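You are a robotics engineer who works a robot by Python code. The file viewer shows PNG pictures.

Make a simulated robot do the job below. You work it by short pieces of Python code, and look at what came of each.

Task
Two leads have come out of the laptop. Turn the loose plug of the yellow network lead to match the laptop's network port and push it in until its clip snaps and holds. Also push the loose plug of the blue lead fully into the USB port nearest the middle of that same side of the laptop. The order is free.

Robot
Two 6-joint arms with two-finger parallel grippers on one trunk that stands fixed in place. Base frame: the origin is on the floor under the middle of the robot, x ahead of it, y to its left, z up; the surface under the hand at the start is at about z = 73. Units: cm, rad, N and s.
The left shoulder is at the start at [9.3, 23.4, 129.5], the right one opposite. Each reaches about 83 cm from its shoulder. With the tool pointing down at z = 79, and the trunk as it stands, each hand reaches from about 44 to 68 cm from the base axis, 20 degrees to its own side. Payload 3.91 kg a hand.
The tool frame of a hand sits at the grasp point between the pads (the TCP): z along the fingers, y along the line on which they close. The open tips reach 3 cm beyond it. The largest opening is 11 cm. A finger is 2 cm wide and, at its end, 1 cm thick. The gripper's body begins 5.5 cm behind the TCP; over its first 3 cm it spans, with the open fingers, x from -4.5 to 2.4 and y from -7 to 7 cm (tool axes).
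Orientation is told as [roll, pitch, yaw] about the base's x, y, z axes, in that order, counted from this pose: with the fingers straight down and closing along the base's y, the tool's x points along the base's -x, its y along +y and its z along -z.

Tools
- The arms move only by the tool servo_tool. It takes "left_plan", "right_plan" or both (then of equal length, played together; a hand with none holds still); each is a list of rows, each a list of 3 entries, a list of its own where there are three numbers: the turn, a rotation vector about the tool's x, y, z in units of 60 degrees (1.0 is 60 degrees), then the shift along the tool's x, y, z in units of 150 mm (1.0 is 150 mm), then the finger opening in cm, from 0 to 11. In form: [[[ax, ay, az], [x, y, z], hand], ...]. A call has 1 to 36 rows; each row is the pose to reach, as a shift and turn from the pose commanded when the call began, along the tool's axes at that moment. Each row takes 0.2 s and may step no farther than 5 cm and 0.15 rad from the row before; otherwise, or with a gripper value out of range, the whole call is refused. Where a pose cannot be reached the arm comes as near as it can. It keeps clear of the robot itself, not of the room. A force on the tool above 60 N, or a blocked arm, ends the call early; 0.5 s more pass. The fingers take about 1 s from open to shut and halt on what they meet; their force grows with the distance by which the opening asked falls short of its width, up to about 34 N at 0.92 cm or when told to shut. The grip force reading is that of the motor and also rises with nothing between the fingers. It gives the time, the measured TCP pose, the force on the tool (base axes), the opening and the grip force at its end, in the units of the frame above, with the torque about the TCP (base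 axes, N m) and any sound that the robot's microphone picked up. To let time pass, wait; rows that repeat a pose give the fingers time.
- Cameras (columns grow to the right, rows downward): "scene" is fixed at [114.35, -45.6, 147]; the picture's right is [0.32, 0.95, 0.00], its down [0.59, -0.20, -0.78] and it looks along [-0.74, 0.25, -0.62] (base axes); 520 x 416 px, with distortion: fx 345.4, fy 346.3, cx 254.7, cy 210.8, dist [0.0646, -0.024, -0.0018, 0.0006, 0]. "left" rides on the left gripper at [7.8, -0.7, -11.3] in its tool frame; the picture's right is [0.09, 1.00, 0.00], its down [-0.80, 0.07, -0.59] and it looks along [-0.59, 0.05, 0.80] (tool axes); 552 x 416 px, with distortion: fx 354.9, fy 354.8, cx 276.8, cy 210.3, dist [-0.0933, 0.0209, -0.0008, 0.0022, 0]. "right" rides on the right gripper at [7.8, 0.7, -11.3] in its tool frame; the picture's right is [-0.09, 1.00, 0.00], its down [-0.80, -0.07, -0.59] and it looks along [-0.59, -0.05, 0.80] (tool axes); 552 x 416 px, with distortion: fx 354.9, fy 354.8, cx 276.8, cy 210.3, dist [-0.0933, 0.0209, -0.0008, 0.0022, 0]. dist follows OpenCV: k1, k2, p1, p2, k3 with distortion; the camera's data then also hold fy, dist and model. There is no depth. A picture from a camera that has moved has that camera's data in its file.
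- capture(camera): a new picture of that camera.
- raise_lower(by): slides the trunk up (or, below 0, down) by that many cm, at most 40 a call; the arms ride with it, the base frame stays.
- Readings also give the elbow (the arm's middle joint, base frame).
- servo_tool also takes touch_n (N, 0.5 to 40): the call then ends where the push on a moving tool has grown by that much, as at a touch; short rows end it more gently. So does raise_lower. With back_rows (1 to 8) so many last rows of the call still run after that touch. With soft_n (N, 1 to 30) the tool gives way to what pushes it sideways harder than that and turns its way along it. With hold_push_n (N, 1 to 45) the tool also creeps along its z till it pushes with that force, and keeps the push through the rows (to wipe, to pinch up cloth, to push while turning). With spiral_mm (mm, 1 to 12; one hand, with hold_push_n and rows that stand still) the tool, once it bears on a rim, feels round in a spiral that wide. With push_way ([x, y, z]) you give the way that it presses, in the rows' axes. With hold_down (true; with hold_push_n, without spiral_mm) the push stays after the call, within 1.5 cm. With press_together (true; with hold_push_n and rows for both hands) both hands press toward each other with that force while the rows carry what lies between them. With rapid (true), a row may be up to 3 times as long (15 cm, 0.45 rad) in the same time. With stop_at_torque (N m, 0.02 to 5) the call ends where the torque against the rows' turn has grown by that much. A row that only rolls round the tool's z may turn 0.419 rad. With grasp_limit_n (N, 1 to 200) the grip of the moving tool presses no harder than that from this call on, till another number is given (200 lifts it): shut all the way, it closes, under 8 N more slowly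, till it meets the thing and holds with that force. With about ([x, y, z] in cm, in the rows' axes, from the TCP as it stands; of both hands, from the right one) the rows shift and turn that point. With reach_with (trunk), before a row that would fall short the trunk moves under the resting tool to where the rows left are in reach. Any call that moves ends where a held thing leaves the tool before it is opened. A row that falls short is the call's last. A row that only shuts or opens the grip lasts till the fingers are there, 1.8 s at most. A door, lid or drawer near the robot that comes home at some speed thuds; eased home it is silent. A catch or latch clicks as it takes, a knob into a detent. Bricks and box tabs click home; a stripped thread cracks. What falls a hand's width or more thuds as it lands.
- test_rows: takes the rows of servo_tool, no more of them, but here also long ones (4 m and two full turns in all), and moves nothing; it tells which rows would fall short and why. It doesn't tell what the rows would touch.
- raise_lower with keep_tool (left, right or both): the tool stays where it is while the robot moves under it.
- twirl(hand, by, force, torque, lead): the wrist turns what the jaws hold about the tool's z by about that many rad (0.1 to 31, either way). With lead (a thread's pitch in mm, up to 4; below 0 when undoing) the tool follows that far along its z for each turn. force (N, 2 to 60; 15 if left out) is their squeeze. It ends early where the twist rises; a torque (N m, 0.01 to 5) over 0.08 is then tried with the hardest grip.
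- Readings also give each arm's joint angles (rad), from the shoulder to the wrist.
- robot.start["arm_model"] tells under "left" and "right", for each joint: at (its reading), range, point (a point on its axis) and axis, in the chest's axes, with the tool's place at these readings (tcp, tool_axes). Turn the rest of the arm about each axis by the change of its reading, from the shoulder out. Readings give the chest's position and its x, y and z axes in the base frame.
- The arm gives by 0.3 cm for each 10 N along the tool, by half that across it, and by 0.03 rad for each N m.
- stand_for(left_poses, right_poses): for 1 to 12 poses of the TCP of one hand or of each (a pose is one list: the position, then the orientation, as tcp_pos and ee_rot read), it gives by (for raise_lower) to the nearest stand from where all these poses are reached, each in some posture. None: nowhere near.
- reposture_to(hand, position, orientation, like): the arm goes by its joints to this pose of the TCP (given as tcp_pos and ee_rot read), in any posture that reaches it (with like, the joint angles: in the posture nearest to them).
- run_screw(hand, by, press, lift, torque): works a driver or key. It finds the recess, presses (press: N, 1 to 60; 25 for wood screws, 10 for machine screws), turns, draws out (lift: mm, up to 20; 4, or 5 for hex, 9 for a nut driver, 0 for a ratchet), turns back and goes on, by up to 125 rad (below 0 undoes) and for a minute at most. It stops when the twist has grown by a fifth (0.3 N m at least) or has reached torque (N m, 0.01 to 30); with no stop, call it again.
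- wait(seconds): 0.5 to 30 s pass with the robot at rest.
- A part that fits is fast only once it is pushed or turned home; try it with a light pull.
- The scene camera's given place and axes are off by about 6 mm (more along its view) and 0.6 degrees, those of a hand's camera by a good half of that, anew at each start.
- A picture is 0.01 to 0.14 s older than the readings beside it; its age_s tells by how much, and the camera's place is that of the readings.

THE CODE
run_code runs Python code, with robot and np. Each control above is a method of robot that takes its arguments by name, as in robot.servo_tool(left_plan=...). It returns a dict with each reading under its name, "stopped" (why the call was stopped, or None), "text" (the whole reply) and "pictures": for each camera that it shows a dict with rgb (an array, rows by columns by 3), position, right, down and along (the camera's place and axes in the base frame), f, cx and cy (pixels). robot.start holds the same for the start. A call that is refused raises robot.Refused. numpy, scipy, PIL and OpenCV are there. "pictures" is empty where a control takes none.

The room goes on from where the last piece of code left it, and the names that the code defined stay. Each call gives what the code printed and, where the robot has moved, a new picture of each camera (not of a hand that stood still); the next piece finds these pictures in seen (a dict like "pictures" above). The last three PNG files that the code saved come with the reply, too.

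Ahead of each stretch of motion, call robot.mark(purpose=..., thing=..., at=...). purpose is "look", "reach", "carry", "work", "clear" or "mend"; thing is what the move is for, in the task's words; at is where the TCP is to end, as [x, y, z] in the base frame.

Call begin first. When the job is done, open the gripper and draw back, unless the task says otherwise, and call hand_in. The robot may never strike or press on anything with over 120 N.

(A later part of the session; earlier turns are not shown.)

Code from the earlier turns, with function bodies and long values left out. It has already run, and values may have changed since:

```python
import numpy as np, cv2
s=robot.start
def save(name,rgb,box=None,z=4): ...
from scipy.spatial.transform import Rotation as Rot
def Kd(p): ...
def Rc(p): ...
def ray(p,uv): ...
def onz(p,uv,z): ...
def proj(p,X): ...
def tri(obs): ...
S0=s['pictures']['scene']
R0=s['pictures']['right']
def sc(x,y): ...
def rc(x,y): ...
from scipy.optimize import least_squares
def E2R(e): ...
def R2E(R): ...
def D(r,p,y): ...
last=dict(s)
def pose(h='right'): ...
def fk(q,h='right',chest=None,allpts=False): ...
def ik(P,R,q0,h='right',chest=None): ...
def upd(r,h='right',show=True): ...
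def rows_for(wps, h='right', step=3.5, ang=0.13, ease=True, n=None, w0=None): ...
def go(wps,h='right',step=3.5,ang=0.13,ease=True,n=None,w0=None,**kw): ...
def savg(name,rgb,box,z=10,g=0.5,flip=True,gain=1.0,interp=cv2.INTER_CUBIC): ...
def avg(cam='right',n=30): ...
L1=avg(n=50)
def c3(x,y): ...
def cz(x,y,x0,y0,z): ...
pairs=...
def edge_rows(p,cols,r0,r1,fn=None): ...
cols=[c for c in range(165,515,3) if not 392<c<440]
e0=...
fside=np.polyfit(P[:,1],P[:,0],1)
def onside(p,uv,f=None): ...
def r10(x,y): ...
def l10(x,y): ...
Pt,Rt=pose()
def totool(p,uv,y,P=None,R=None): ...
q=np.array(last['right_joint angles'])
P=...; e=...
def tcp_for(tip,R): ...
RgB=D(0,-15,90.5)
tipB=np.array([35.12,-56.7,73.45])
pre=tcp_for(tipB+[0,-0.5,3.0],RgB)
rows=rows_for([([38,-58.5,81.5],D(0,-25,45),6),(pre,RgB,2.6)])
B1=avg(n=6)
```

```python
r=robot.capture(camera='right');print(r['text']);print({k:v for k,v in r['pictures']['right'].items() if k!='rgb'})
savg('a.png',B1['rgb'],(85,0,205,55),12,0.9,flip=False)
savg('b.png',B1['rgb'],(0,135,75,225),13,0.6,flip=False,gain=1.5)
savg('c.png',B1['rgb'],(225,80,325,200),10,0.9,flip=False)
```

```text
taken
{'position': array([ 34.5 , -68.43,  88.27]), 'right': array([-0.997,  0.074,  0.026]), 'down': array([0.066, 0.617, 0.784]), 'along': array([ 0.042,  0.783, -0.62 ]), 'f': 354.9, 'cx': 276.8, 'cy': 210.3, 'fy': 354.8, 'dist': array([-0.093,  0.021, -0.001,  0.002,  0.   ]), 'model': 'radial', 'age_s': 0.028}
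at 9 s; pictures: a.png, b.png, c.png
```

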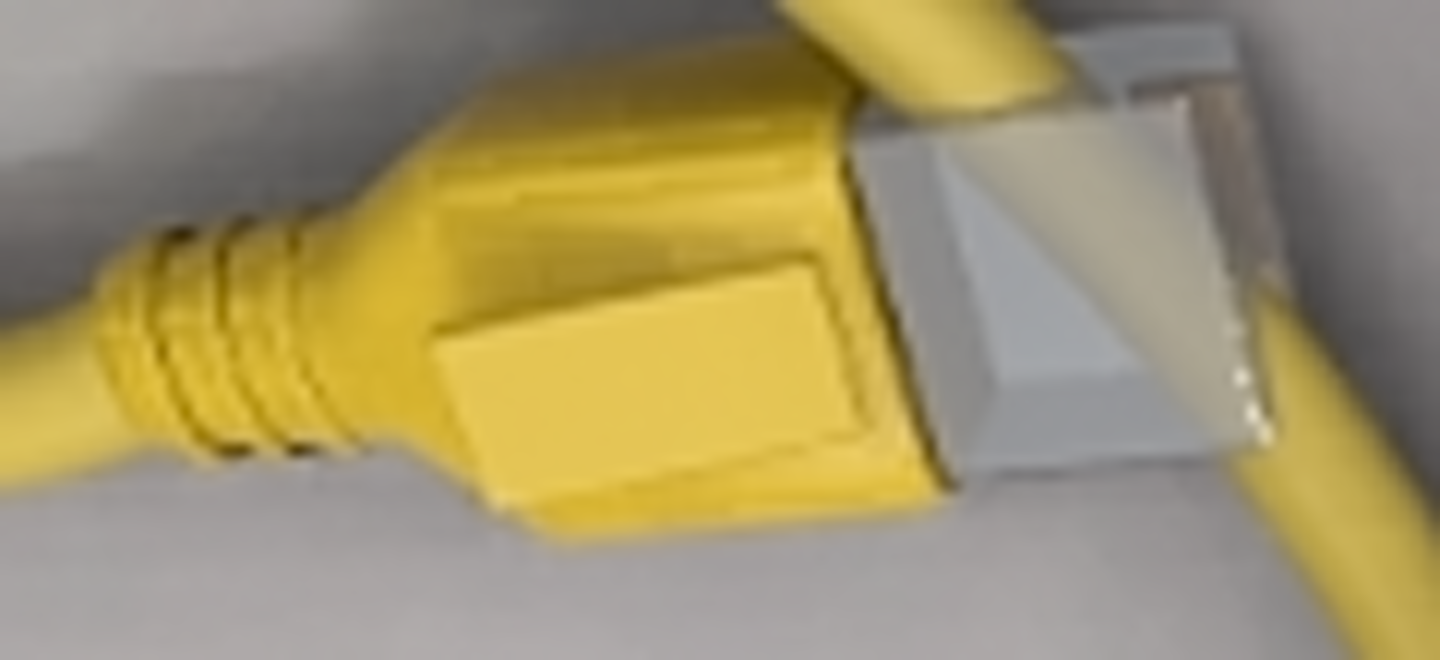

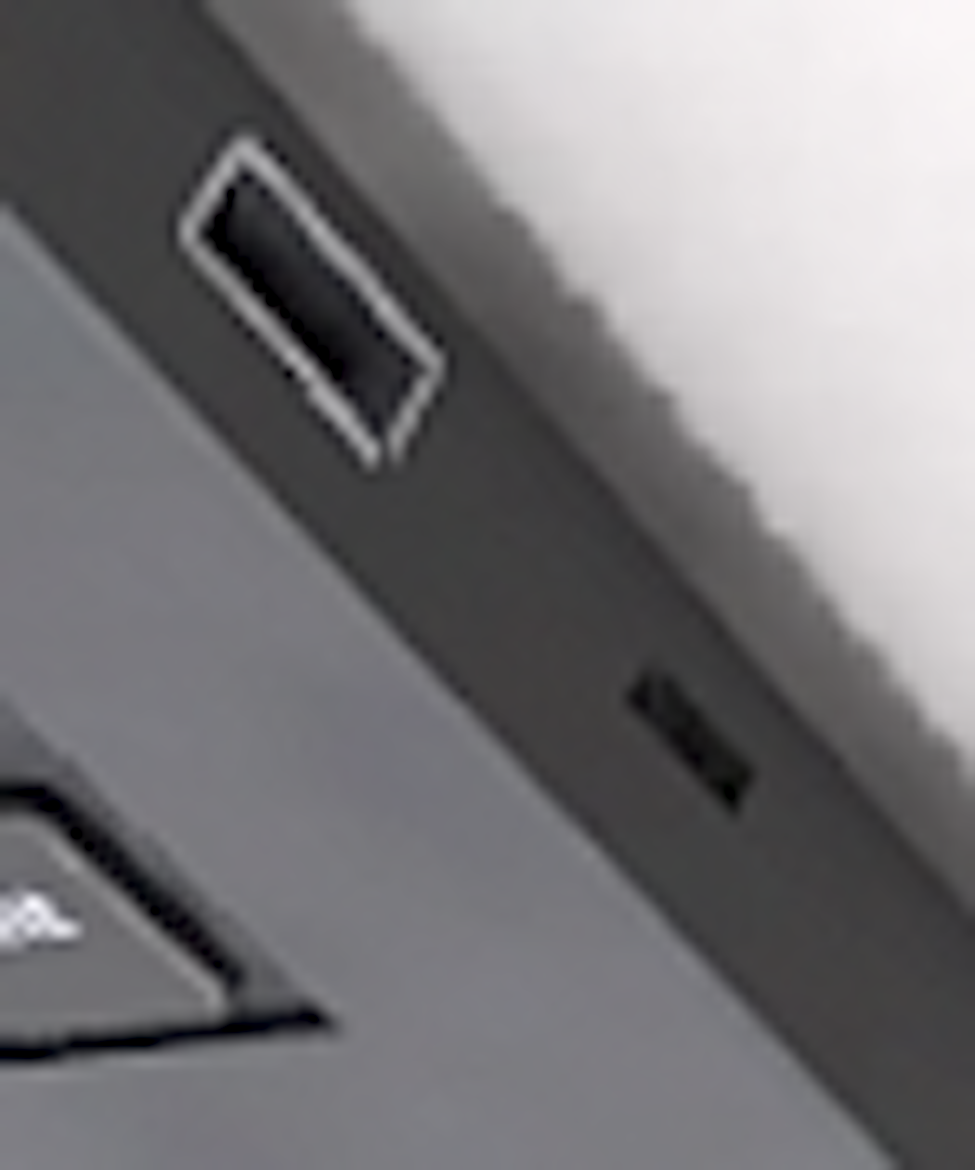

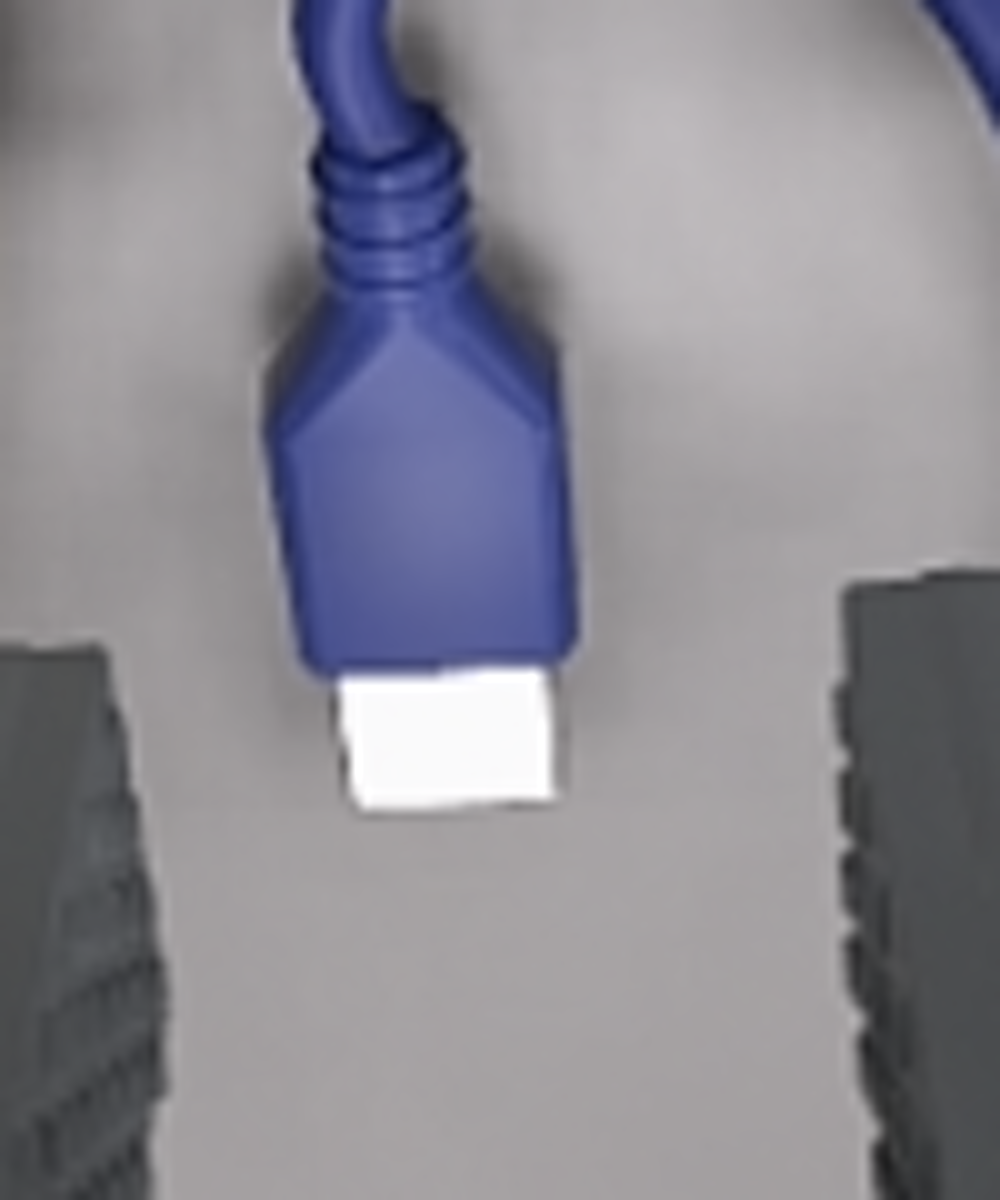

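```python
def mount(p,P,R): return R.T@(np.array(p['position'])-P), R.T@Rc(p)
R0['pose']=(np.array(s['right_tcp_pos']),E2R(s['right_ee_rot']));L1['pose']=(Pt,Rt)
for p in (R0,L1,B1): print(mount(p,*p['pose']))
mp=np.mean([mount(p,*p['pose'])[0] for p in (R0,L1,B1)],0);mR=Rot.from_matrix([mount(p,*p['pose'])[1] for p in (R0,L1,B1)]).mean().as_matrix()
def corr(p,x):
    # camera with mount correction x (shift in tool axes, turn in camera axes)
    Rn=Rc(p);Rtool=Rn@mR.T;R=Rn@Rot.from_rotvec(x[3:6]).as_matrix()
    q=dict(p);q['position']=np.array(p['position'])+Rtool@x[:3];q['right'],q['down'],q['along']=R.T;return q
TOOLCAM=dict(L1);TOOLCAM['position']=mp;TOOLCAM['right'],TOOLCAM['down'],TOOLCAM['along']=mR.T
def ba_(x,y): return cz(x,y,85,0,12)
def bb_(x,y): return cz(x,y,0,135,13)
def bc_(x,y): return cz(x,y,225,80,10)
def p3_(x,y): return cz(1472-x,480-y,240,132,16)
V={'R0':R0,'L1':L1,'B1':B1}
OBS={n:{'L1':a,'R0':b} for n,a,b in pairs if n not in('topc','botc')}
OBS['usbc']['B1']=bb_(692,742)
OBS.update({
 'u_tl':{'L1':p3_(455,200),'B1':bb_(187,230)},'u_tr':{'L1':p3_(130,228),'B1':bb_(383,468)},'u_br':{'L1':p3_(140,350),'B1':bb_(436,367)},'u_bl':{'L1':p3_(465,322),'B1':bb_(243,148)},
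 'keyc':{'L1':cz(1408,103,210,155,9),'B1':bb_(335,1022)},
 'y_nfl':{'L1':l10(728,893),'B1':ba_(1190,92)},'y_nfr':{'L1':l10(437,928),'B1':ba_(1272,447)},
 'y_nrl':{'L1':l10(618,682),'B1':ba_(850,140)},'y_nrr':{'L1':l10(358,708),'B1':ba_(950,480)},
 'y_lrl':{'L1':l10(467,362),'B1':ba_(432,337),'R0':r10(245,738)},'y_lrr':{'L1':l10(343,372),'B1':ba_(497,512),'R0':r10(283,733)},
 'y_lfl':{'L1':l10(553,620),'B1':ba_(812,260)},'y_lfr':{'L1':l10(415,632),'B1':ba_(865,430)},
 'b_tA':{'R0':r10(808,150),'B1':bc_(557,797)},'b_tB':{'R0':r10(835,255),'B1':bc_(358,810)},
 'b_rA':{'R0':r10(712,160),'B1':bc_(548,668)},'b_rB':{'R0':r10(730,268),'B1':bc_(337,678)},
})
FING=[(cz(547,108,90,140,9),(1,-1),0),(cz(650,425,90,140,9),(-1,-1),0),(cz(128,105,385,120,9),(1,1),0),(cz(87,452,385,120,9),(-1,1),0),(bc_(107,650),(1,-1),1),(bc_(843,587),(1,1),1)]
def bundle(verbose=True):
    names=list(OBS);X0=np.array([tri([(V[v],uv) for v,uv in OBS[n].items()])[0] for n in names])
    def f(z):
        x=z[:6];hw,tz,w1=z[6:9];X=z[9:].reshape(-1,3);C={v:corr(V[v],x) for v in V};res=[x[:3]/0.3,x[3:]/0.006,[(hw-1)/.1,(tz-3)/.05,(w1-1.45)/.3]]
        for n,Xi in zip(names,X):
            for v,uv in OBS[n].items(): res.append((proj(C[v],Xi)[0]-uv)/0.5)
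        tc=corr(TOOLCAM,x)
        for uv,(sx,sy),k in FING: res.append((proj(tc,[sx*hw,sy*(5.485 if k==0 else w1),tz])[0]-uv)/0.6)
        return np.concatenate(res)
    r=least_squares(f,np.r_[np.zeros(6),1,3,1.45,X0.ravel()],loss='soft_l1')
    z=r.x;X=dict(zip(names,z[9:].reshape(-1,3)))
    if verbose:
        print('mount',z[:3],np.degrees(z[3:6]),z[6:9],'rms',np.sqrt(np.mean(r.fun**2)),'sd',np.sqrt(np.diag(np.linalg.inv(r.jac.T@r.jac)))[:6])
        for n in names: print(n,X[n],{v:(proj(corr(V[v],z[:6]),X[n])[0]-uv).round(1) for v,uv in OBS[n].items()})
        print('fing',r.fun[-2*len(FING):]*.6)
    return z[:6],X
XC,PT=bundle()
```

```text
(array([  7.751,   0.766, -11.439]), array([[-0.088, -0.801, -0.592],
       [ 0.996, -0.069, -0.055],
       [ 0.003, -0.594,  0.804]]))
(array([  7.844,   0.656, -11.216]), array([[-0.087, -0.801, -0.592],
       [ 0.996, -0.07 , -0.051],
       [-0.   , -0.595,  0.804]]))
(array([  7.797,   0.511, -11.347]), array([[-0.088, -0.801, -0.592],
       [ 0.996, -0.07 , -0.053],
       [ 0.   , -0.594,  0.804]]))
mount [-0.095  0.147 -0.135] [-0.169  0.056  0.133] [0.955 2.727 1.615] rms 0.6243444516074115 sd [0.044 0.021 0.073 0.001 0.001 0.001]
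dot [ 53.471 -53.789  75.353] {'L1': array([ 0., -0.]), 'R0': array([-0.,  0.])}
0 [ 56.108 -53.905  75.306] {'L1': array([ 0., -0.]), 'R0': array([-0.1,  0.1])}
3 [ 53.632 -55.831  75.309] {'L1': array([ 0., -0.]), 'R0': array([-0.1,  0.1])}
2 [ 55.326 -55.759  75.327] {'L1': array([ 0., -0.]), 'R0': array([-0.,  0.])}
6 [ 53.715 -57.652  75.306] {'L1': array([-0.1,  0.1]), 'R0': array([ 0.1, -0.1])}
5 [ 55.358 -57.59   75.322] {'L1': array([-0.,  0.]), 'R0': array([ 0.1, -0. ])}
usbc [ 48.672 -53.884  74.397] {'L1': array([0.2, 0.1]), 'R0': array([-0.1, -0. ]), 'B1': array([-0. , -0.2])}
u_tl [ 48.78  -57.356  74.648] {'L1': array([0., 0.]), 'B1': array([ 0., -0.])}
u_tr [ 48.713 -56.045  74.701] {'L1': array([0.2, 0.4]), 'B1': array([ 0.1, -0.4])}
u_br [ 48.728 -56.04   74.11 ] {'L1': array([0., 0.]), 'B1': array([ 0., -0.])}
u_bl [ 48.776 -57.345  74.118] {'L1': array([0.2, 0.3]), 'B1': array([ 0.1, -0.3])}
keyc [ 50.704 -53.084  75.284] {'L1': array([-0. , -0.1]), 'B1': array([-0. ,  0.1])}
y_nfl [ 37.971 -63.1    74.058] {'L1': array([-0.5, -0.4]), 'B1': array([-0.5,  0.5])}
y_nfr [ 37.975 -61.94   74.083] {'L1': array([-0.1, -0.1]), 'B1': array([-0.1,  0.2])}
y_nrl [ 39.108 -63.074  74.015] {'L1': array([-0.2, -0.2]), 'B1': array([-0.2,  0.2])}
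y_nrr [ 39.093 -61.957  74.075] {'L1': array([0., 0.]), 'B1': array([ 0. , -0.1])}
y_lrl [ 40.479 -62.837  74.549] {'L1': array([ 0.1, -0.1]), 'B1': array([-0.1,  0.1]), 'R0': array([-0.6, -0.2])}
y_lrr [ 40.461 -62.268  74.595] {'L1': array([0.2, 0.1]), 'B1': array([ 0. , -0.1]), 'R0': array([-0.2, -0.1])}
y_lfl [ 39.256 -62.818  74.262] {'L1': array([0.1, 0.1]), 'B1': array([ 0.1, -0.1])}
y_lfr [ 39.266 -62.242  74.267] {'L1': array([-0., -0.]), 'B1': array([-0.,  0.])}
b_tA [ 34.792 -54.275  73.639] {'R0': array([0. , 0.1]), 'B1': array([ 0.1, -0. ])}
b_tB [ 35.939 -54.292  73.644] {'R0': array([-0. , -0.1]), 'B1': array([-0.,  0.])}
b_rA [ 34.769 -55.342  73.741] {'R0': array([0.1, 0.3]), 'B1': array([ 0.1, -0. ])}
b_rB [ 35.919 -55.458  73.822] {'R0': array([0. , 0.1]), 'B1': array([ 0.1, -0. ])}
fing [ 0.684  0.33   0.707  0.559 -0.384  0.157 -0.236 -0.268  0.33  -0.355  0.302 -0.168]
at 9 s; pictures: none, as the robot has not moved
```

```python
MP=np.array([7.8,0.7,-11.3])
def pose_of(p):
    R=Rc(p)@mR.T;return np.array(p['position'])-R@MP,R
def pose(h='right'):
    return pose_of(robot.capture(camera='right')['pictures']['right'])
for p in (R0,L1,B1): P,R=pose_of(p);print(P,np.degrees(R2E(R)))
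TOOLCAM['position']=MP
_rows_for=rows_for
def go(wps,w,step=3.5,ang=0.13,ease=True,n=None,extra=0,**kw):
    rows=_rows_for([(a,b,0) for a,b in wps],'right',step,ang,ease,n,0)
    rows+= [list(rows[-1]) for i in range(extra)]
    for i,r in enumerate(rows): r[2]=float(w(i,len(rows)) if callable(w) else w)
    r=upd(robot.servo_tool(right_plan=rows,**kw));P,R=pose();print('   true',P,np.degrees(R2E(R)));return r
RgB=D(0,-15,89.7)
tipB=np.array([35.35,-56.62,73.42]);gB=tcp_for(tipB,RgB)
robot.mark(purpose='reach',thing='loose plug of the blue lead',at=list(gB))
go([(gB+[0,-0.1,1.3],RgB),(gB,RgB)],2.4,step=0.6,touch_n=4)
B2=avg(n=4)
savg('a.png',B2['rgb'],(215,90,335,240),8,0.9,flip=False)
```

```text
[ 33.073 -40.36  101.737] [ 0.112  0.085 -0.014]
[ 41.165 -59.003  80.541] [ -0.068 -35.146   0.223]
[ 35.055 -57.927  79.416] [  0.22  -15.245  90.556]
t 11.0 stopped None | pos [35.19, -57.38, 76.31] rot [ -0.2 -14.8  89.8] F [0.6, 0.1, 0.0] M [0.0, 0.0, -0.01] w 2.4 g 0.1 q [-0.099, 1.077, 0.0, 1.36, 1.361, -1.428, -1.824]
    ["right joints allow a turn about the tool's z of: [4.712, -1.047]"]
   true [ 35.256 -57.415  76.214] [ -0.143 -14.937  89.738]
at 11 s; pictures: scene, right, a.png
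```

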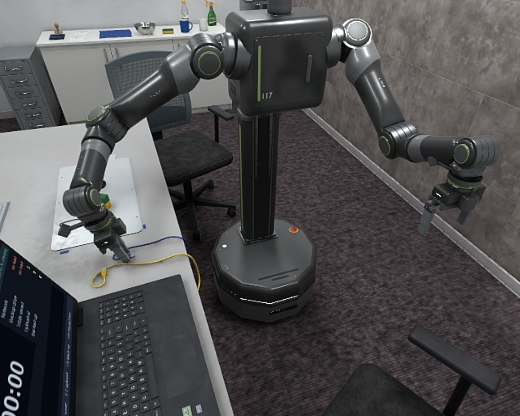

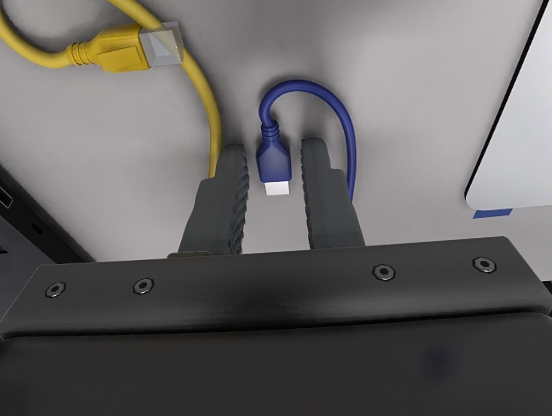

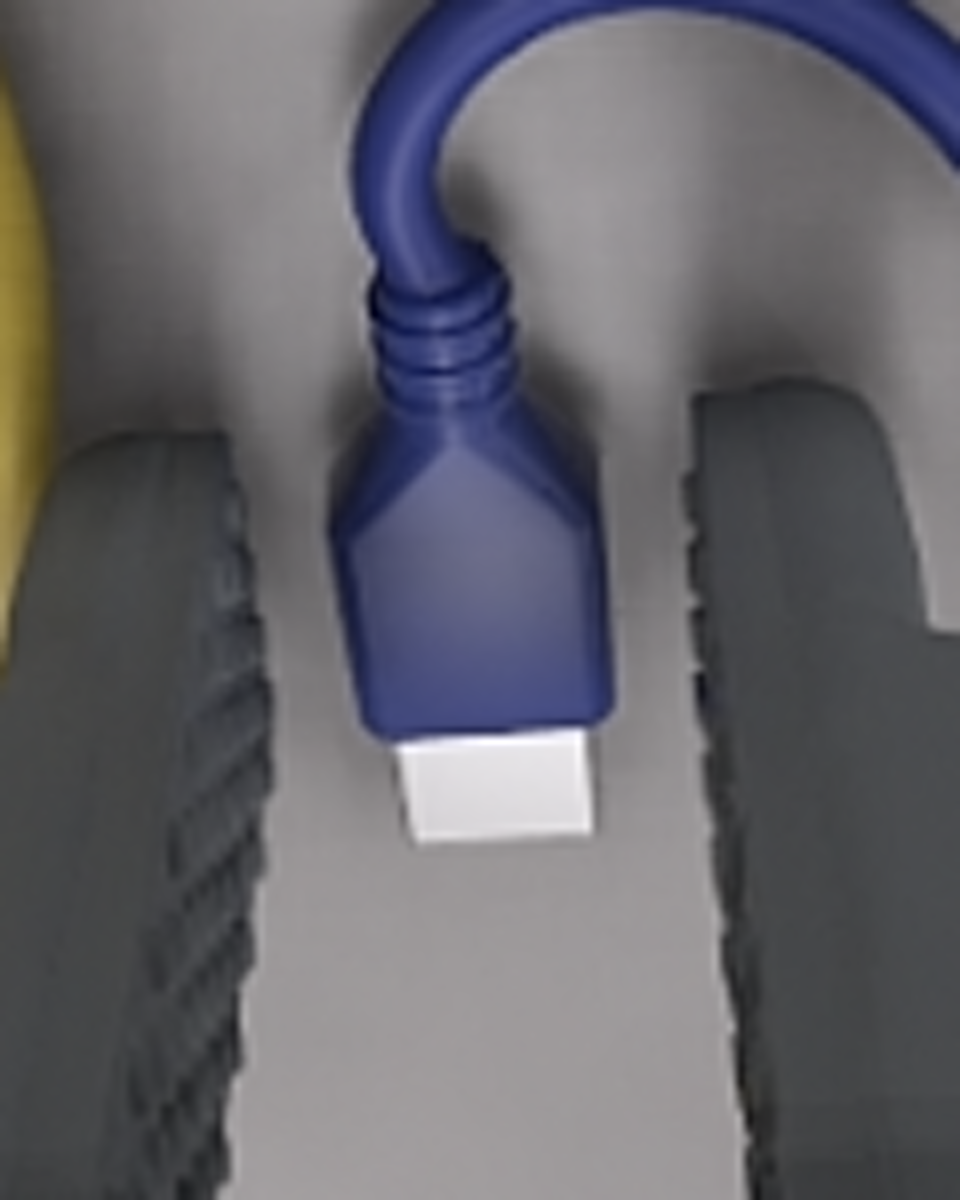

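```python
r=upd(robot.servo_tool(right_plan=[[[0,0,0],[0,0,0],0]]))
B3=avg(n=4);print(pose())
savg('a.png',B3['rgb'],(240,110,310,210),12,0.9,flip=False)
savg('b.png',B2['rgb'],(240,110,310,210),12,0.9,flip=False)
savg('c.png',B2['rgb'],(60,10,195,85),11,0.9,flip=False)
```

```text
t 11.8 stopped None | pos [35.2, -57.41, 76.3] rot [  0.  -14.6  89.7] F [-0.4, -0.4, -0.9] M [0.01, 0.01, 0.01] w 1.41 g 33.6 q [-0.098, 1.075, 0.0, 1.361, 1.351, -1.431, -1.819]
    ["right joints allow a turn about the tool's z of: [4.712, -1.047]"]
(array([ 35.286, -57.346,  76.189]), array([[-0.007, -1.   ,  0.   ],
       [-0.968,  0.007,  0.25 ],
       [-0.25 ,  0.002, -0.968]]))
at 12 s; pictures: scene, right, a.png, b.png, c.png
```

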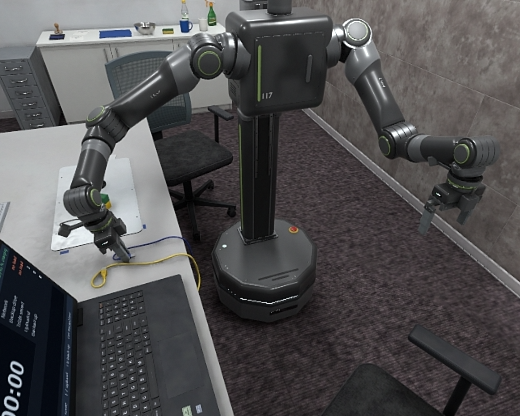

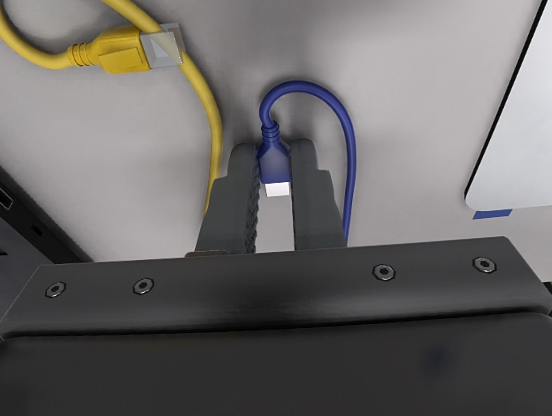

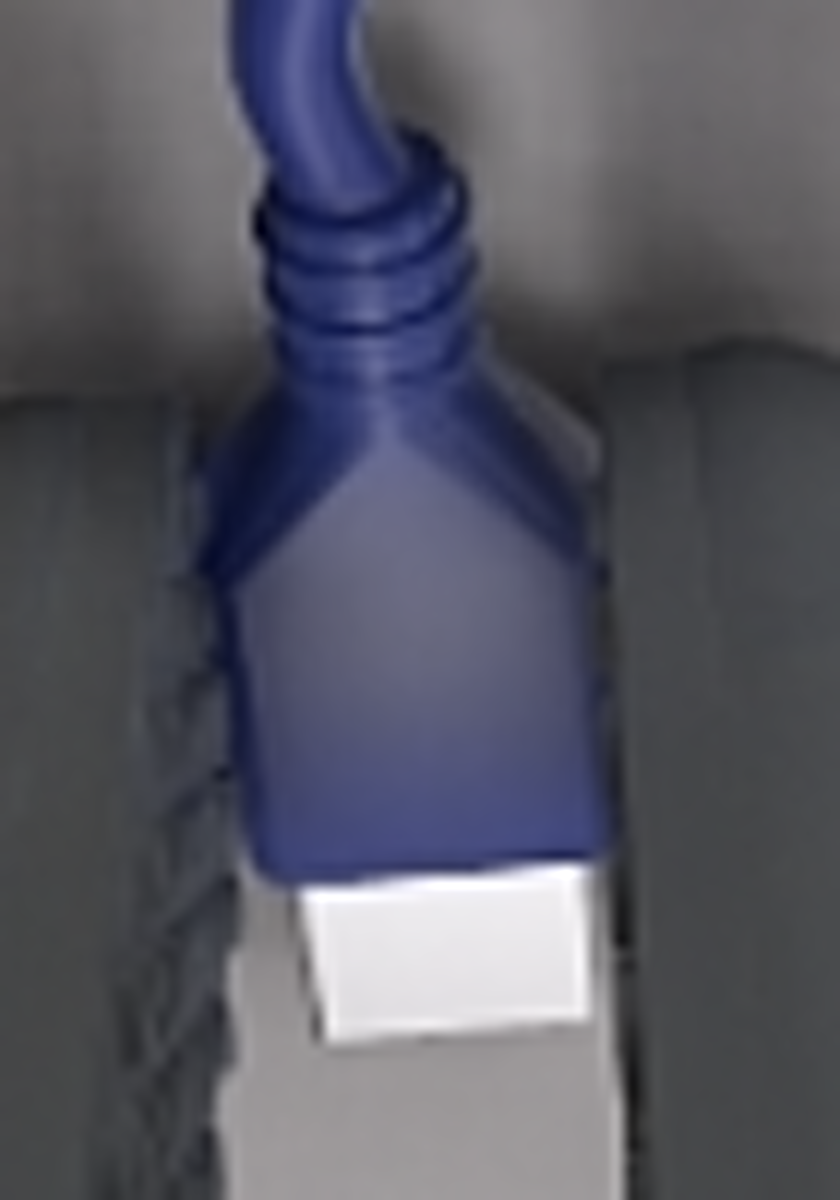

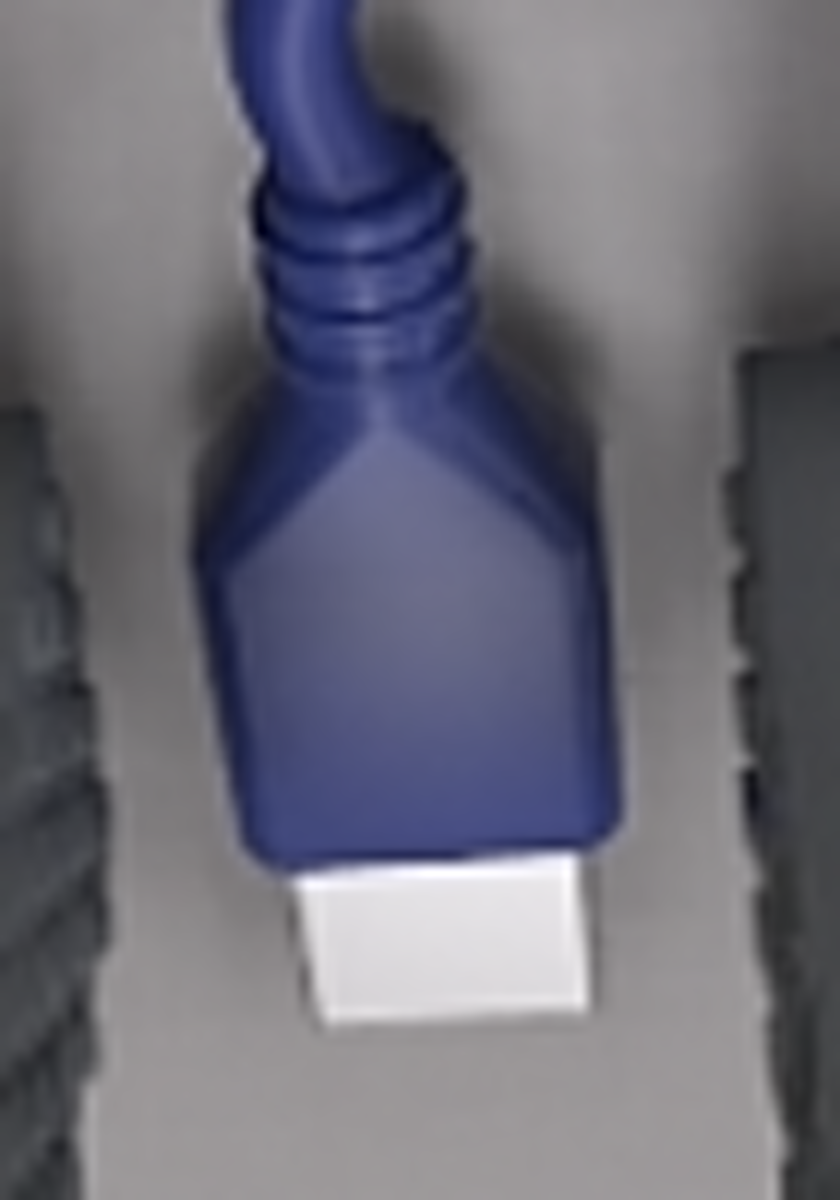

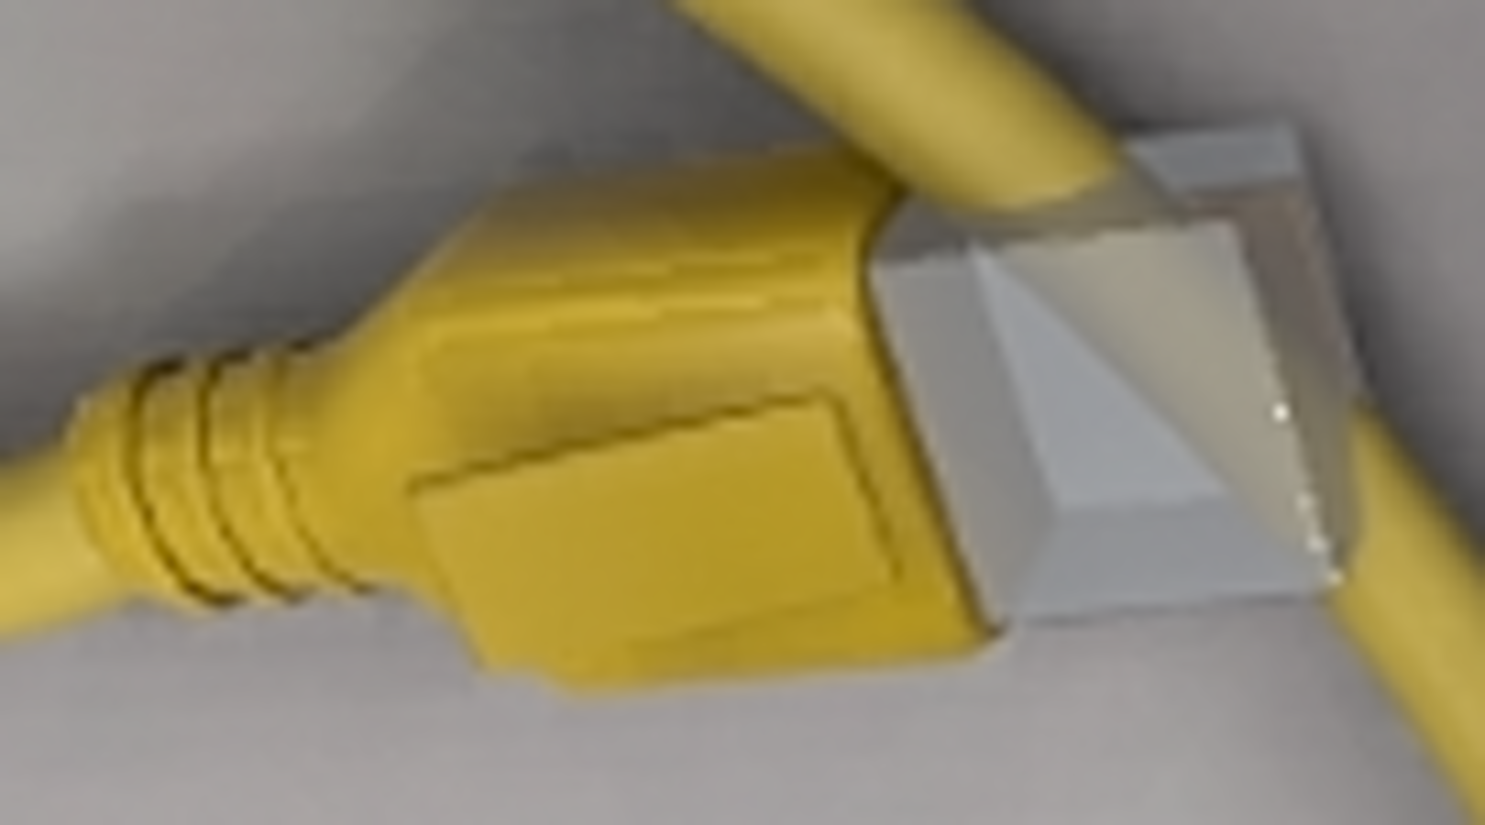

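```python
V['B2']=B2
def b2_(x,y): return cz(x,y,240,110,12)
def b2y(x,y): return cz(x,y,60,10,11)
OBS['b_tA']['B2']=b2_(590,1010);OBS['b_tB']['B2']=b2_(323,1025)
OBS.pop('b_rA');OBS.pop('b_rB')
for n,uv in {'y_nfl':(1236,220),'y_nfr':(1340,585),'y_nrl':(868,262),'y_nrr':(1000,625),'y_lrl':(407,490),'y_lrr':(485,672),'y_lfl':(835,392),'y_lfr':(900,577)}.items(): OBS[n]['B2']=b2y(*uv)
XC,PT=bundle()
PB3,RB3=pose_of(B3);cB3=corr(B3,XC)
zt=(PT['b_tA'][2]+PT['b_tB'][2])/2
tA=onz(cB3,b2_(590,1018),zt);tB=onz(cB3,b2_(326,1043),zt);print(tA,tB)
tipw=(tA+tB)/2-[0,0,0.225]
tipT=RB3.T@(tipw-PB3);print('tip in tool',tipT)
port=np.mean([PT[k] for k in('u_tl','u_tr','u_br','u_bl')],0);print('port',port)
```

```text
mount [ 0.018  0.064 -0.475] [-0.119  0.352  0.364] [0.972 2.64  1.638] rms 1.6456297373133262 sd [0.08  0.033 0.102 0.002 0.002 0.002]
dot [ 53.436 -53.676  75.472] {'L1': array([ 0., -0.]), 'R0': array([-0.,  0.])}
0 [ 56.072 -53.787  75.435] {'L1': array([ 0., -0.]), 'R0': array([-0.1,  0.1])}
3 [ 53.605 -55.736  75.414] {'L1': array([ 0.1, -0.1]), 'R0': array([-0.2,  0.1])}
2 [ 55.297 -55.658  75.44 ] {'L1': array([ 0.1, -0. ]), 'R0': array([-0.1,  0.1])}
6 [ 53.694 -57.573  75.401] {'L1': array([ 0., -0.]), 'R0': array([-0.,  0.])}
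5 [ 55.335 -57.505  75.424] {'L1': array([ 0., -0.]), 'R0': array([-0.1,  0.1])}
usbc [ 48.892 -53.769  74.334] {'L1': array([-0.6,  0.1]), 'R0': array([0.6, 1. ]), 'B1': array([0.5, 0. ])}
u_tl [ 49.092 -57.28   74.534] {'L1': array([-0. , -0.1]), 'B1': array([-0. ,  0.1])}
u_tr [ 49.03  -55.929  74.583] {'L1': array([0.2, 0.3]), 'B1': array([ 0.1, -0.3])}
u_br [ 49.045 -55.923  73.976] {'L1': array([-0.1, -0.1]), 'B1': array([-0. ,  0.1])}
u_bl [ 49.09  -57.265  73.987] {'L1': array([0.1, 0.2]), 'B1': array([ 0.1, -0.2])}
keyc [ 51.077 -52.878  75.175] {'L1': array([-0.2, -0.5]), 'B1': array([-0.1,  0.5])}
y_nfl [ 37.978 -63.202  73.934] {'L1': array([ 0. , -0.1]), 'B1': array([ 1.1, -1. ]), 'B2': array([-0.7,  0.6])}
y_nfr [ 37.991 -62.026  73.938] {'L1': array([0.1, 0. ]), 'B1': array([ 1.1, -1.8]), 'B2': array([-0.5,  0.4])}
y_nrl [ 39.154 -63.186  73.867] {'L1': array([ 0. , -0.1]), 'B1': array([ 1. , -1.7]), 'B2': array([-0.9,  1. ])}
y_nrr [ 39.117 -62.038  73.946] {'L1': array([0.1, 0. ]), 'B1': array([ 1.6, -1.7]), 'B2': array([-0.6,  0.5])}
y_lrl [ 40.566 -62.944  74.404] {'L1': array([ 0.3, -0.2]), 'B1': array([ 0.9, -2. ]), 'R0': array([-0.9,  0.5]), 'B2': array([-0.6,  0.6])}
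y_lrr [ 40.563 -62.364  74.44 ] {'L1': array([ 0.3, -0.1]), 'B1': array([ 0.8, -2.3]), 'R0': array([-0.4,  0.6]), 'B2': array([-0.3,  0.4])}
y_lfl [ 39.289 -62.929  74.123] {'L1': array([ 0.1, -0.1]), 'B1': array([ 1.7, -2.2]), 'B2': array([-0.8,  0.7])}
y_lfr [ 39.301 -62.332  74.137] {'L1': array([ 0.1, -0. ]), 'B1': array([ 1.5, -1.8]), 'B2': array([-0.7,  0.6])}
b_tA [ 34.724 -54.2    73.577] {'R0': array([0.1, 0. ]), 'B1': array([ 0.8, -0.8]), 'B2': array([-0.5,  0.5])}
b_tB [ 35.89  -54.221  73.567] {'R0': array([ 0.1, -0.2]), 'B1': array([ 0.8, -0.9]), 'B2': array([-0.8,  0.7])}
fing [ 1.044  0.695  1.111  1.092 -3.693  0.05  -3.325 -0.297 -0.86  -0.105 -0.978 -0.143]
[ 34.722 -54.185  73.572] [ 35.86  -54.167  73.572]
tip in tool [-2.358  0.011  3.545]
port [ 49.064 -56.599  74.27 ]
at 12 s; pictures: none, as the robot has not moved
```

```python
READ={'R0':R0['pose'],'L1':L1['pose'],'B1':B1['pose'],'B2':(np.array([35.19,-57.38,76.31]),D(-0.2,-14.8,89.8))}
def cam_at(P,R,x):
    q=dict(TOOLCAM);q['position']=P+R@(MP+x[:3]);Rr=R@mR@Rot.from_rotvec(x[3:6]).as_matrix();q['right'],q['down'],q['along']=Rr.T;return q
def meanpose(p,rd):
    P,R=pose_of(p);return (P+rd[0])/2,Rot.from_matrix([R,rd[1]]).mean().as_matrix()
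def bundle(verbose=True,extra=None):
    names=list(OBS);vs=list(V);PR={v:meanpose(V[v],READ[v]) for v in vs}
    X0=np.array([tri([(V[v],uv) for v,uv in OBS[n].items()])[0] for n in names]);nv=len(vs)*6
    def un(z):
        x=z[:6];d=z[10:10+nv].reshape(-1,6);X=z[10+nv:].reshape(-1,3)
        PO={v:(PR[v][0]+d[i,:3],Rot.from_rotvec(d[i,3:]).as_matrix()@PR[v][1]) for i,v in enumerate(vs)}
        return x,d,X,PO,{v:cam_at(*PO[v],x) for v in vs}
    def f(z):
        x,d,X,PO,C=un(z);hw,tz,w1,dw=z[6:10]
        res=[x[:3]/0.25,x[3:]/0.005,[(hw-1)/.1,(tz-2.97)/.06,(w1-1.54)/.1,dw/0.06],d[:,:3].ravel()/0.06,d[:,3:].ravel()/0.002]
        for v in vs:
            ii=[i for i,n in enumerate(names) if v in OBS[n]]
            res.append(((proj(C[v],X[ii])-np.array([OBS[names[i]][v] for i in ii]))/0.35).ravel())
        if extra: res.append(extra(dict(zip(names,X)),PO))
        tc=cam_at(np.zeros(3),np.eye(3),x)
        for uv,(sx,sy),k in FING: res.append((proj(tc,[sx*hw,sy*(dw+(5.485 if k==0 else w1)),tz])[0]-uv)/0.6)
        return np.concatenate(res)
    r=least_squares(f,np.r_[np.zeros(6),1,3,1.54,0,np.zeros(nv),X0.ravel()])
    z=r.x;x,d,X,PO,C=un(z);X=dict(zip(names,X))
    if verbose:
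        print('mount',z[:3],np.degrees(z[3:6]),z[6:10],'rms',np.sqrt(np.mean(r.fun**2)))
        for i,v in enumerate(vs): print(v,PO[v][0],np.degrees(R2E(PO[v][1])),d[i,:3])
        for n in names: print(n,X[n],max(np.abs(proj(C[v],X[n])[0]-uv).max() for v,uv in OBS[n].items()).round(1))
    return x,X,PO,C
XC,PT,PO,CAM=bundle()
zt=(PT['b_tA'][2]+PT['b_tB'][2])/2
tipw=(PT['b_tA']+PT['b_tB'])/2-[0,0,0.225]
PB3=PO['B2'][0]+[0,0.02,0];RB3=Rot.from_rotvec([np.radians(0.0),0,0]).as_matrix()@D(0,-14.6,89.7)
cB3=cam_at(PB3,RB3,XC);tA=onz(cB3,b2_(590,1018),zt);tB=onz(cB3,b2_(326,1043),zt);print(tA,tB,tipw)
tipT=RB3.T@((tA+tB)/2-[0,0,0.225]-PB3);print('tip in tool',tipT)
port=np.mean([PT[k] for k in('u_tl','u_tr','u_br','u_bl')],0);print('port',port)
P=np.array([onz(CAM['L1'],uv,PT['dot'][2]-0.1) for uv in e]);fside=np.polyfit(P[:,1],P[:,0],1);print(fside,np.degrees(np.arctan(fside[0])),np.polyval(fside,port[1]))
```

```text
mount [-0.02   0.115 -0.113] [-0.145  0.054  0.003] [0.962 2.948 1.554 0.081] rms 0.41985537503267184
R0 [ 33.062 -40.396 101.68 ] [ 0.13   0.06  -0.023] [ 0.01  -0.016  0.011]
L1 [ 41.098 -58.997  80.589] [ -0.079 -35.146   0.153] [-0.06  -0.006  0.004]
B1 [ 34.968 -57.929  79.361] [  0.239 -15.23   90.577] [ 0.006 -0.006 -0.032]
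B2 [ 35.266 -57.37   76.279] [ -0.191 -14.872  89.826] [0.043 0.028 0.017]
dot [ 53.375 -53.835  75.309] 0.0
0 [ 56.015 -53.952  75.261] 0.0
3 [ 53.541 -55.878  75.267] 0.1
2 [ 55.236 -55.806  75.283] 0.0
6 [ 53.63  -57.7    75.266] 0.1
5 [ 55.274 -57.638  75.28 ] 0.1
usbc [ 48.612 -53.933  74.326] 0.1
u_tl [ 48.735 -57.404  74.574] 0.1
u_tr [ 48.671 -56.085  74.62 ] 0.3
u_br [ 48.687 -56.084  74.029] 0.1
u_bl [ 48.732 -57.393  74.042] 0.2
keyc [ 50.66  -53.118  75.203] 0.2
y_nfl [ 37.926 -63.169  73.974] 0.6
y_nfr [ 37.942 -62.011  73.976] 0.2
y_nrl [ 39.066 -63.151  73.922] 0.2
y_nrr [ 39.047 -62.023  73.988] 0.3
y_lrl [ 40.44  -62.91   74.467] 0.4
y_lrr [ 40.432 -62.343  74.511] 0.4
y_lfl [ 39.208 -62.892  74.173] 0.3
y_lfr [ 39.22  -62.311  74.18 ] 0.2
b_tA [ 34.742 -54.374  73.56 ] 0.3
b_tB [ 35.876 -54.389  73.558] 0.1
[ 34.745 -54.326  73.559] [ 35.862 -54.294  73.559] [ 35.309 -54.382  73.334]
tip in tool [-2.2   -0.021  3.616]
port [ 48.707 -56.742  74.316]
Traceback (most recent call last):
  File "code16", line 38, in <module>
    P=np.array([onz(CAM['L1'],uv,PT['dot'][2]-0.1) for uv in e]);fside=np.polyfit(P[:,1],P[:,0],1);print(fside,np.degrees(np.arctan(fside[0])),np.polyval(fside,port[1]))
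                ~~~^^^^^^^^^^^^^^^^^^^^^^^^^^^^^^^
  File "code2", line 12, in onz
    o,v=ray(p,uv); return o+v*(z-o[2])/v[2]
        ~~~^^^^^^
  File "code2", line 9, in ray
    K,d=Kd(p); n=cv2.undistortPointsIter(np.array([[uv]],float),K,d,None,None,(cv2.TERM_CRITERIA_COUNT|cv2.TERM_CRITERIA_EPS,50,1e-9))[0,0]
                 ~~~~~~~~~~~~~~~~~~~~~~~^^^^^^^^^^^^^^^^^^^^^^^^^^^^^^^^^^^^^^^^^^^^^^^^^^^^^^^^^^^^^^^^^^^^^^^^^^^^^^^^^^^^^^^^^^^^^^
cv2.error: OpenCV(4.12.0) /io/opencv/modules/calib3d/src/undistort.dispatch.cpp:538: error: (-215:Assertion failed) npoints >= 0 && src.isContinuous() && (depth == CV_32F || depth == CV_64F) in function 'undistortPoints'
at 12 s; pictures: none, as the robot has not moved
```

```python
eL1=edge_rows(L1,cols,lambda c:np.interp(c,[160,520],[172,139])-3,lambda c:np.interp(c,[160,520],[172,139])+4)
P=np.array([onz(CAM['L1'],uv,PT['dot'][2]-0.1) for uv in eL1]);fside=np.polyfit(P[:,1],P[:,0],1);print(fside,np.degrees(np.arctan(fside[0])),np.polyval(fside,port[1]))
YAW=-np.degrees(np.arctan(fside[0]));nrm=np.array([np.cos(np.radians(YAW)),np.sin(np.radians(YAW)),0]);lat=np.array([-nrm[1],nrm[0],0])
def now():
    p=robot.capture(camera='right')['pictures']['right']
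    return meanpose(p,(np.array(last['right_tcp_pos'],float),E2R(last['right_ee_rot'])))
pose=lambda h='right': now()
RiB=D(0,-14.7,YAW)
tgt=port-1.2*nrm-RiB@tipT
P0,R0n=pose()
robot.mark(purpose='carry',thing='loose plug of the blue lead',at=list(tgt))
go([(P0+[0.2,0.1,2.0],D(0,-14.7,86)),(np.array([38.5,-56.8,79.3]),D(0,-14.7,42)),(tgt-1.3*nrm+[0,0,0.9],D(0,-14.7,YAW+4)),(tgt,RiB)],0,step=1.6,ang=0.125)
def shot(name,n=8):
    p=avg(n=n);V_all[name]=p;RD_all[name]=(np.array(last['right_tcp_pos'],float),E2R(last['right_ee_rot']));return p
V_all={};RD_all={}
B4=shot('B4',12)
savg('a.png',B4['rgb'],(240,130,320,250),10,0.6,flip=False,gain=1.3)
savg('b.png',B4['rgb'],(0,0,552,260),3,0.6,flip=False,gain=1.3)
```

```text
[-0.039 46.435] -2.2221384465401512 48.636546548792786
t 15.4 stopped None | pos [44.33, -56.81, 77.42] rot [  0.2 -15.1   1.9] F [0.1, 0.9, -0.6] M [0.02, 0.0, 0.0] w 1.42 g 34.0 q [0.017, 0.977, 0.0, 1.454, 1.016, -1.258, -0.133]
    ["right joints allow a turn about the tool's z of: [3.142, -2.793]"]
   true [ 44.396 -56.807  77.41 ] [  0.199 -15.06    1.853]
at 15 s; pictures: scene, right, a.png, b.png
```

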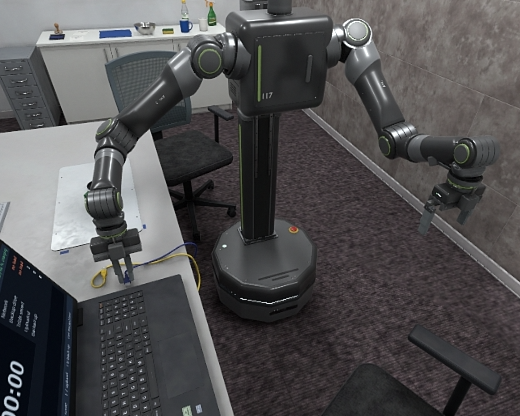

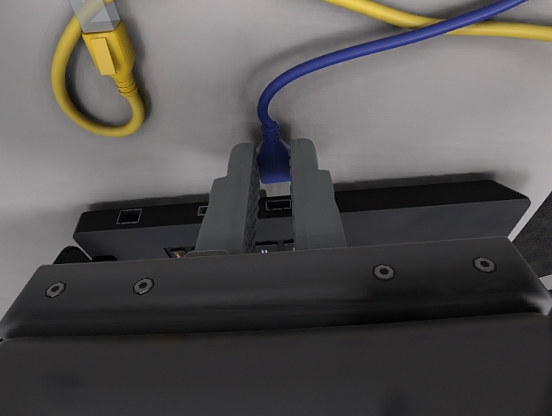

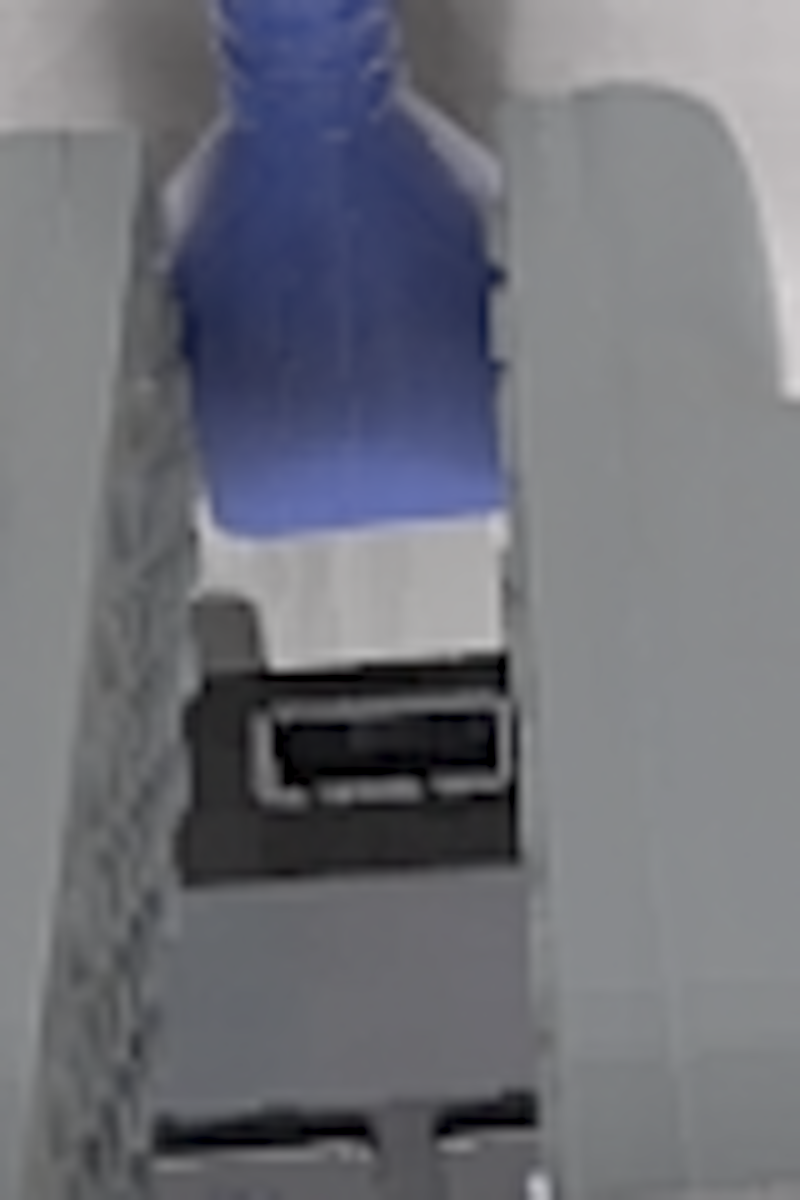

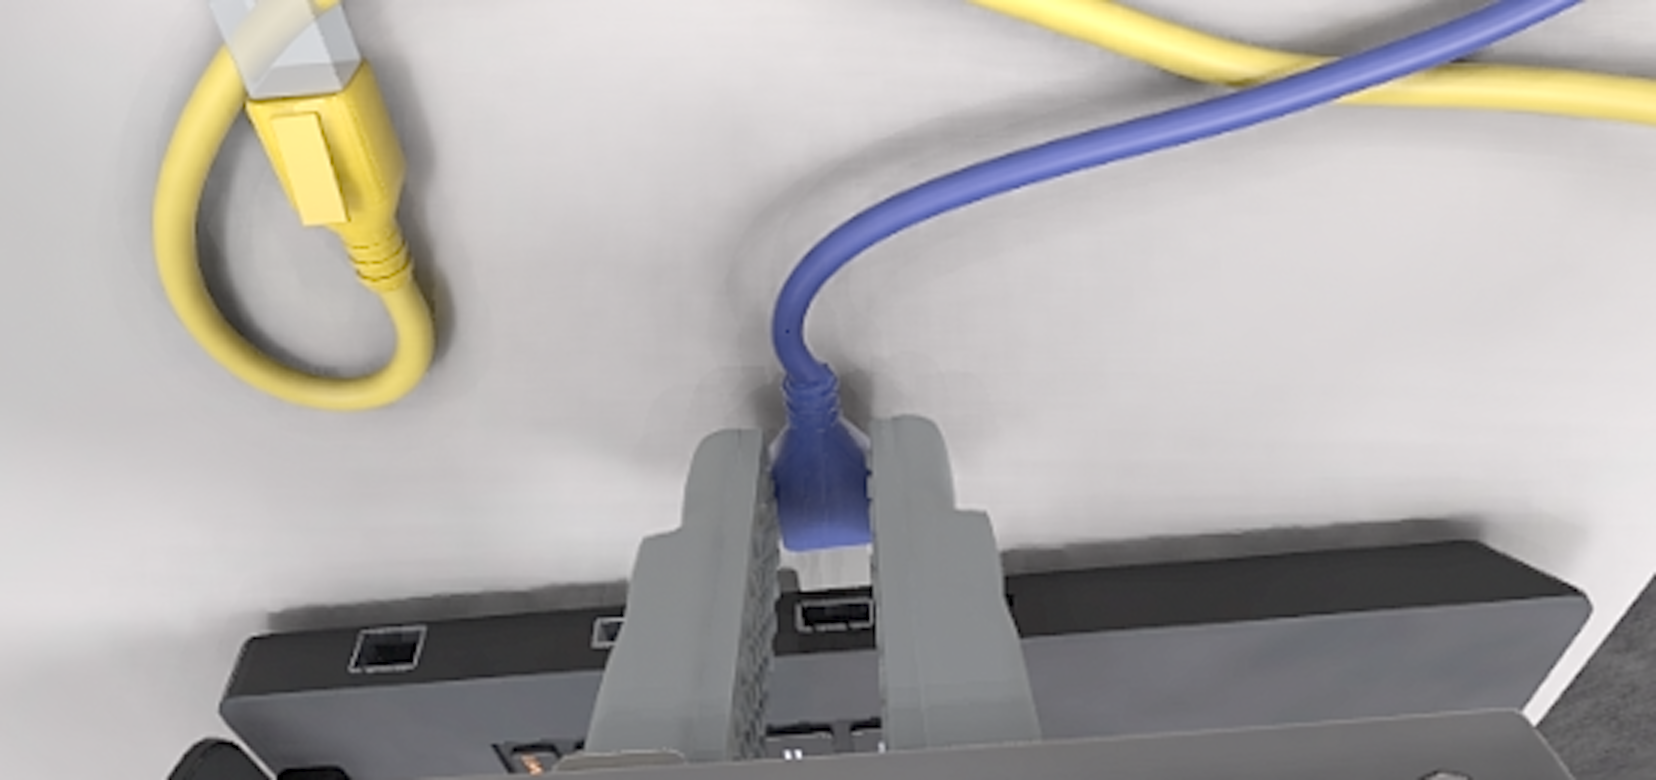

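```python
B4=shot('B4',40)
savg('a.png',B4['rgb'],(110,202,150,232),30,0.7,flip=False,gain=4)
savg('b.png',B4['rgb'],(255,178,300,220),26,0.7,flip=False,gain=2)
savg('c.png',B4['rgb'],(60,0,160,105),11,0.9,flip=False)
```

```text
at 15 s; pictures: a.png, b.png, c.png
```

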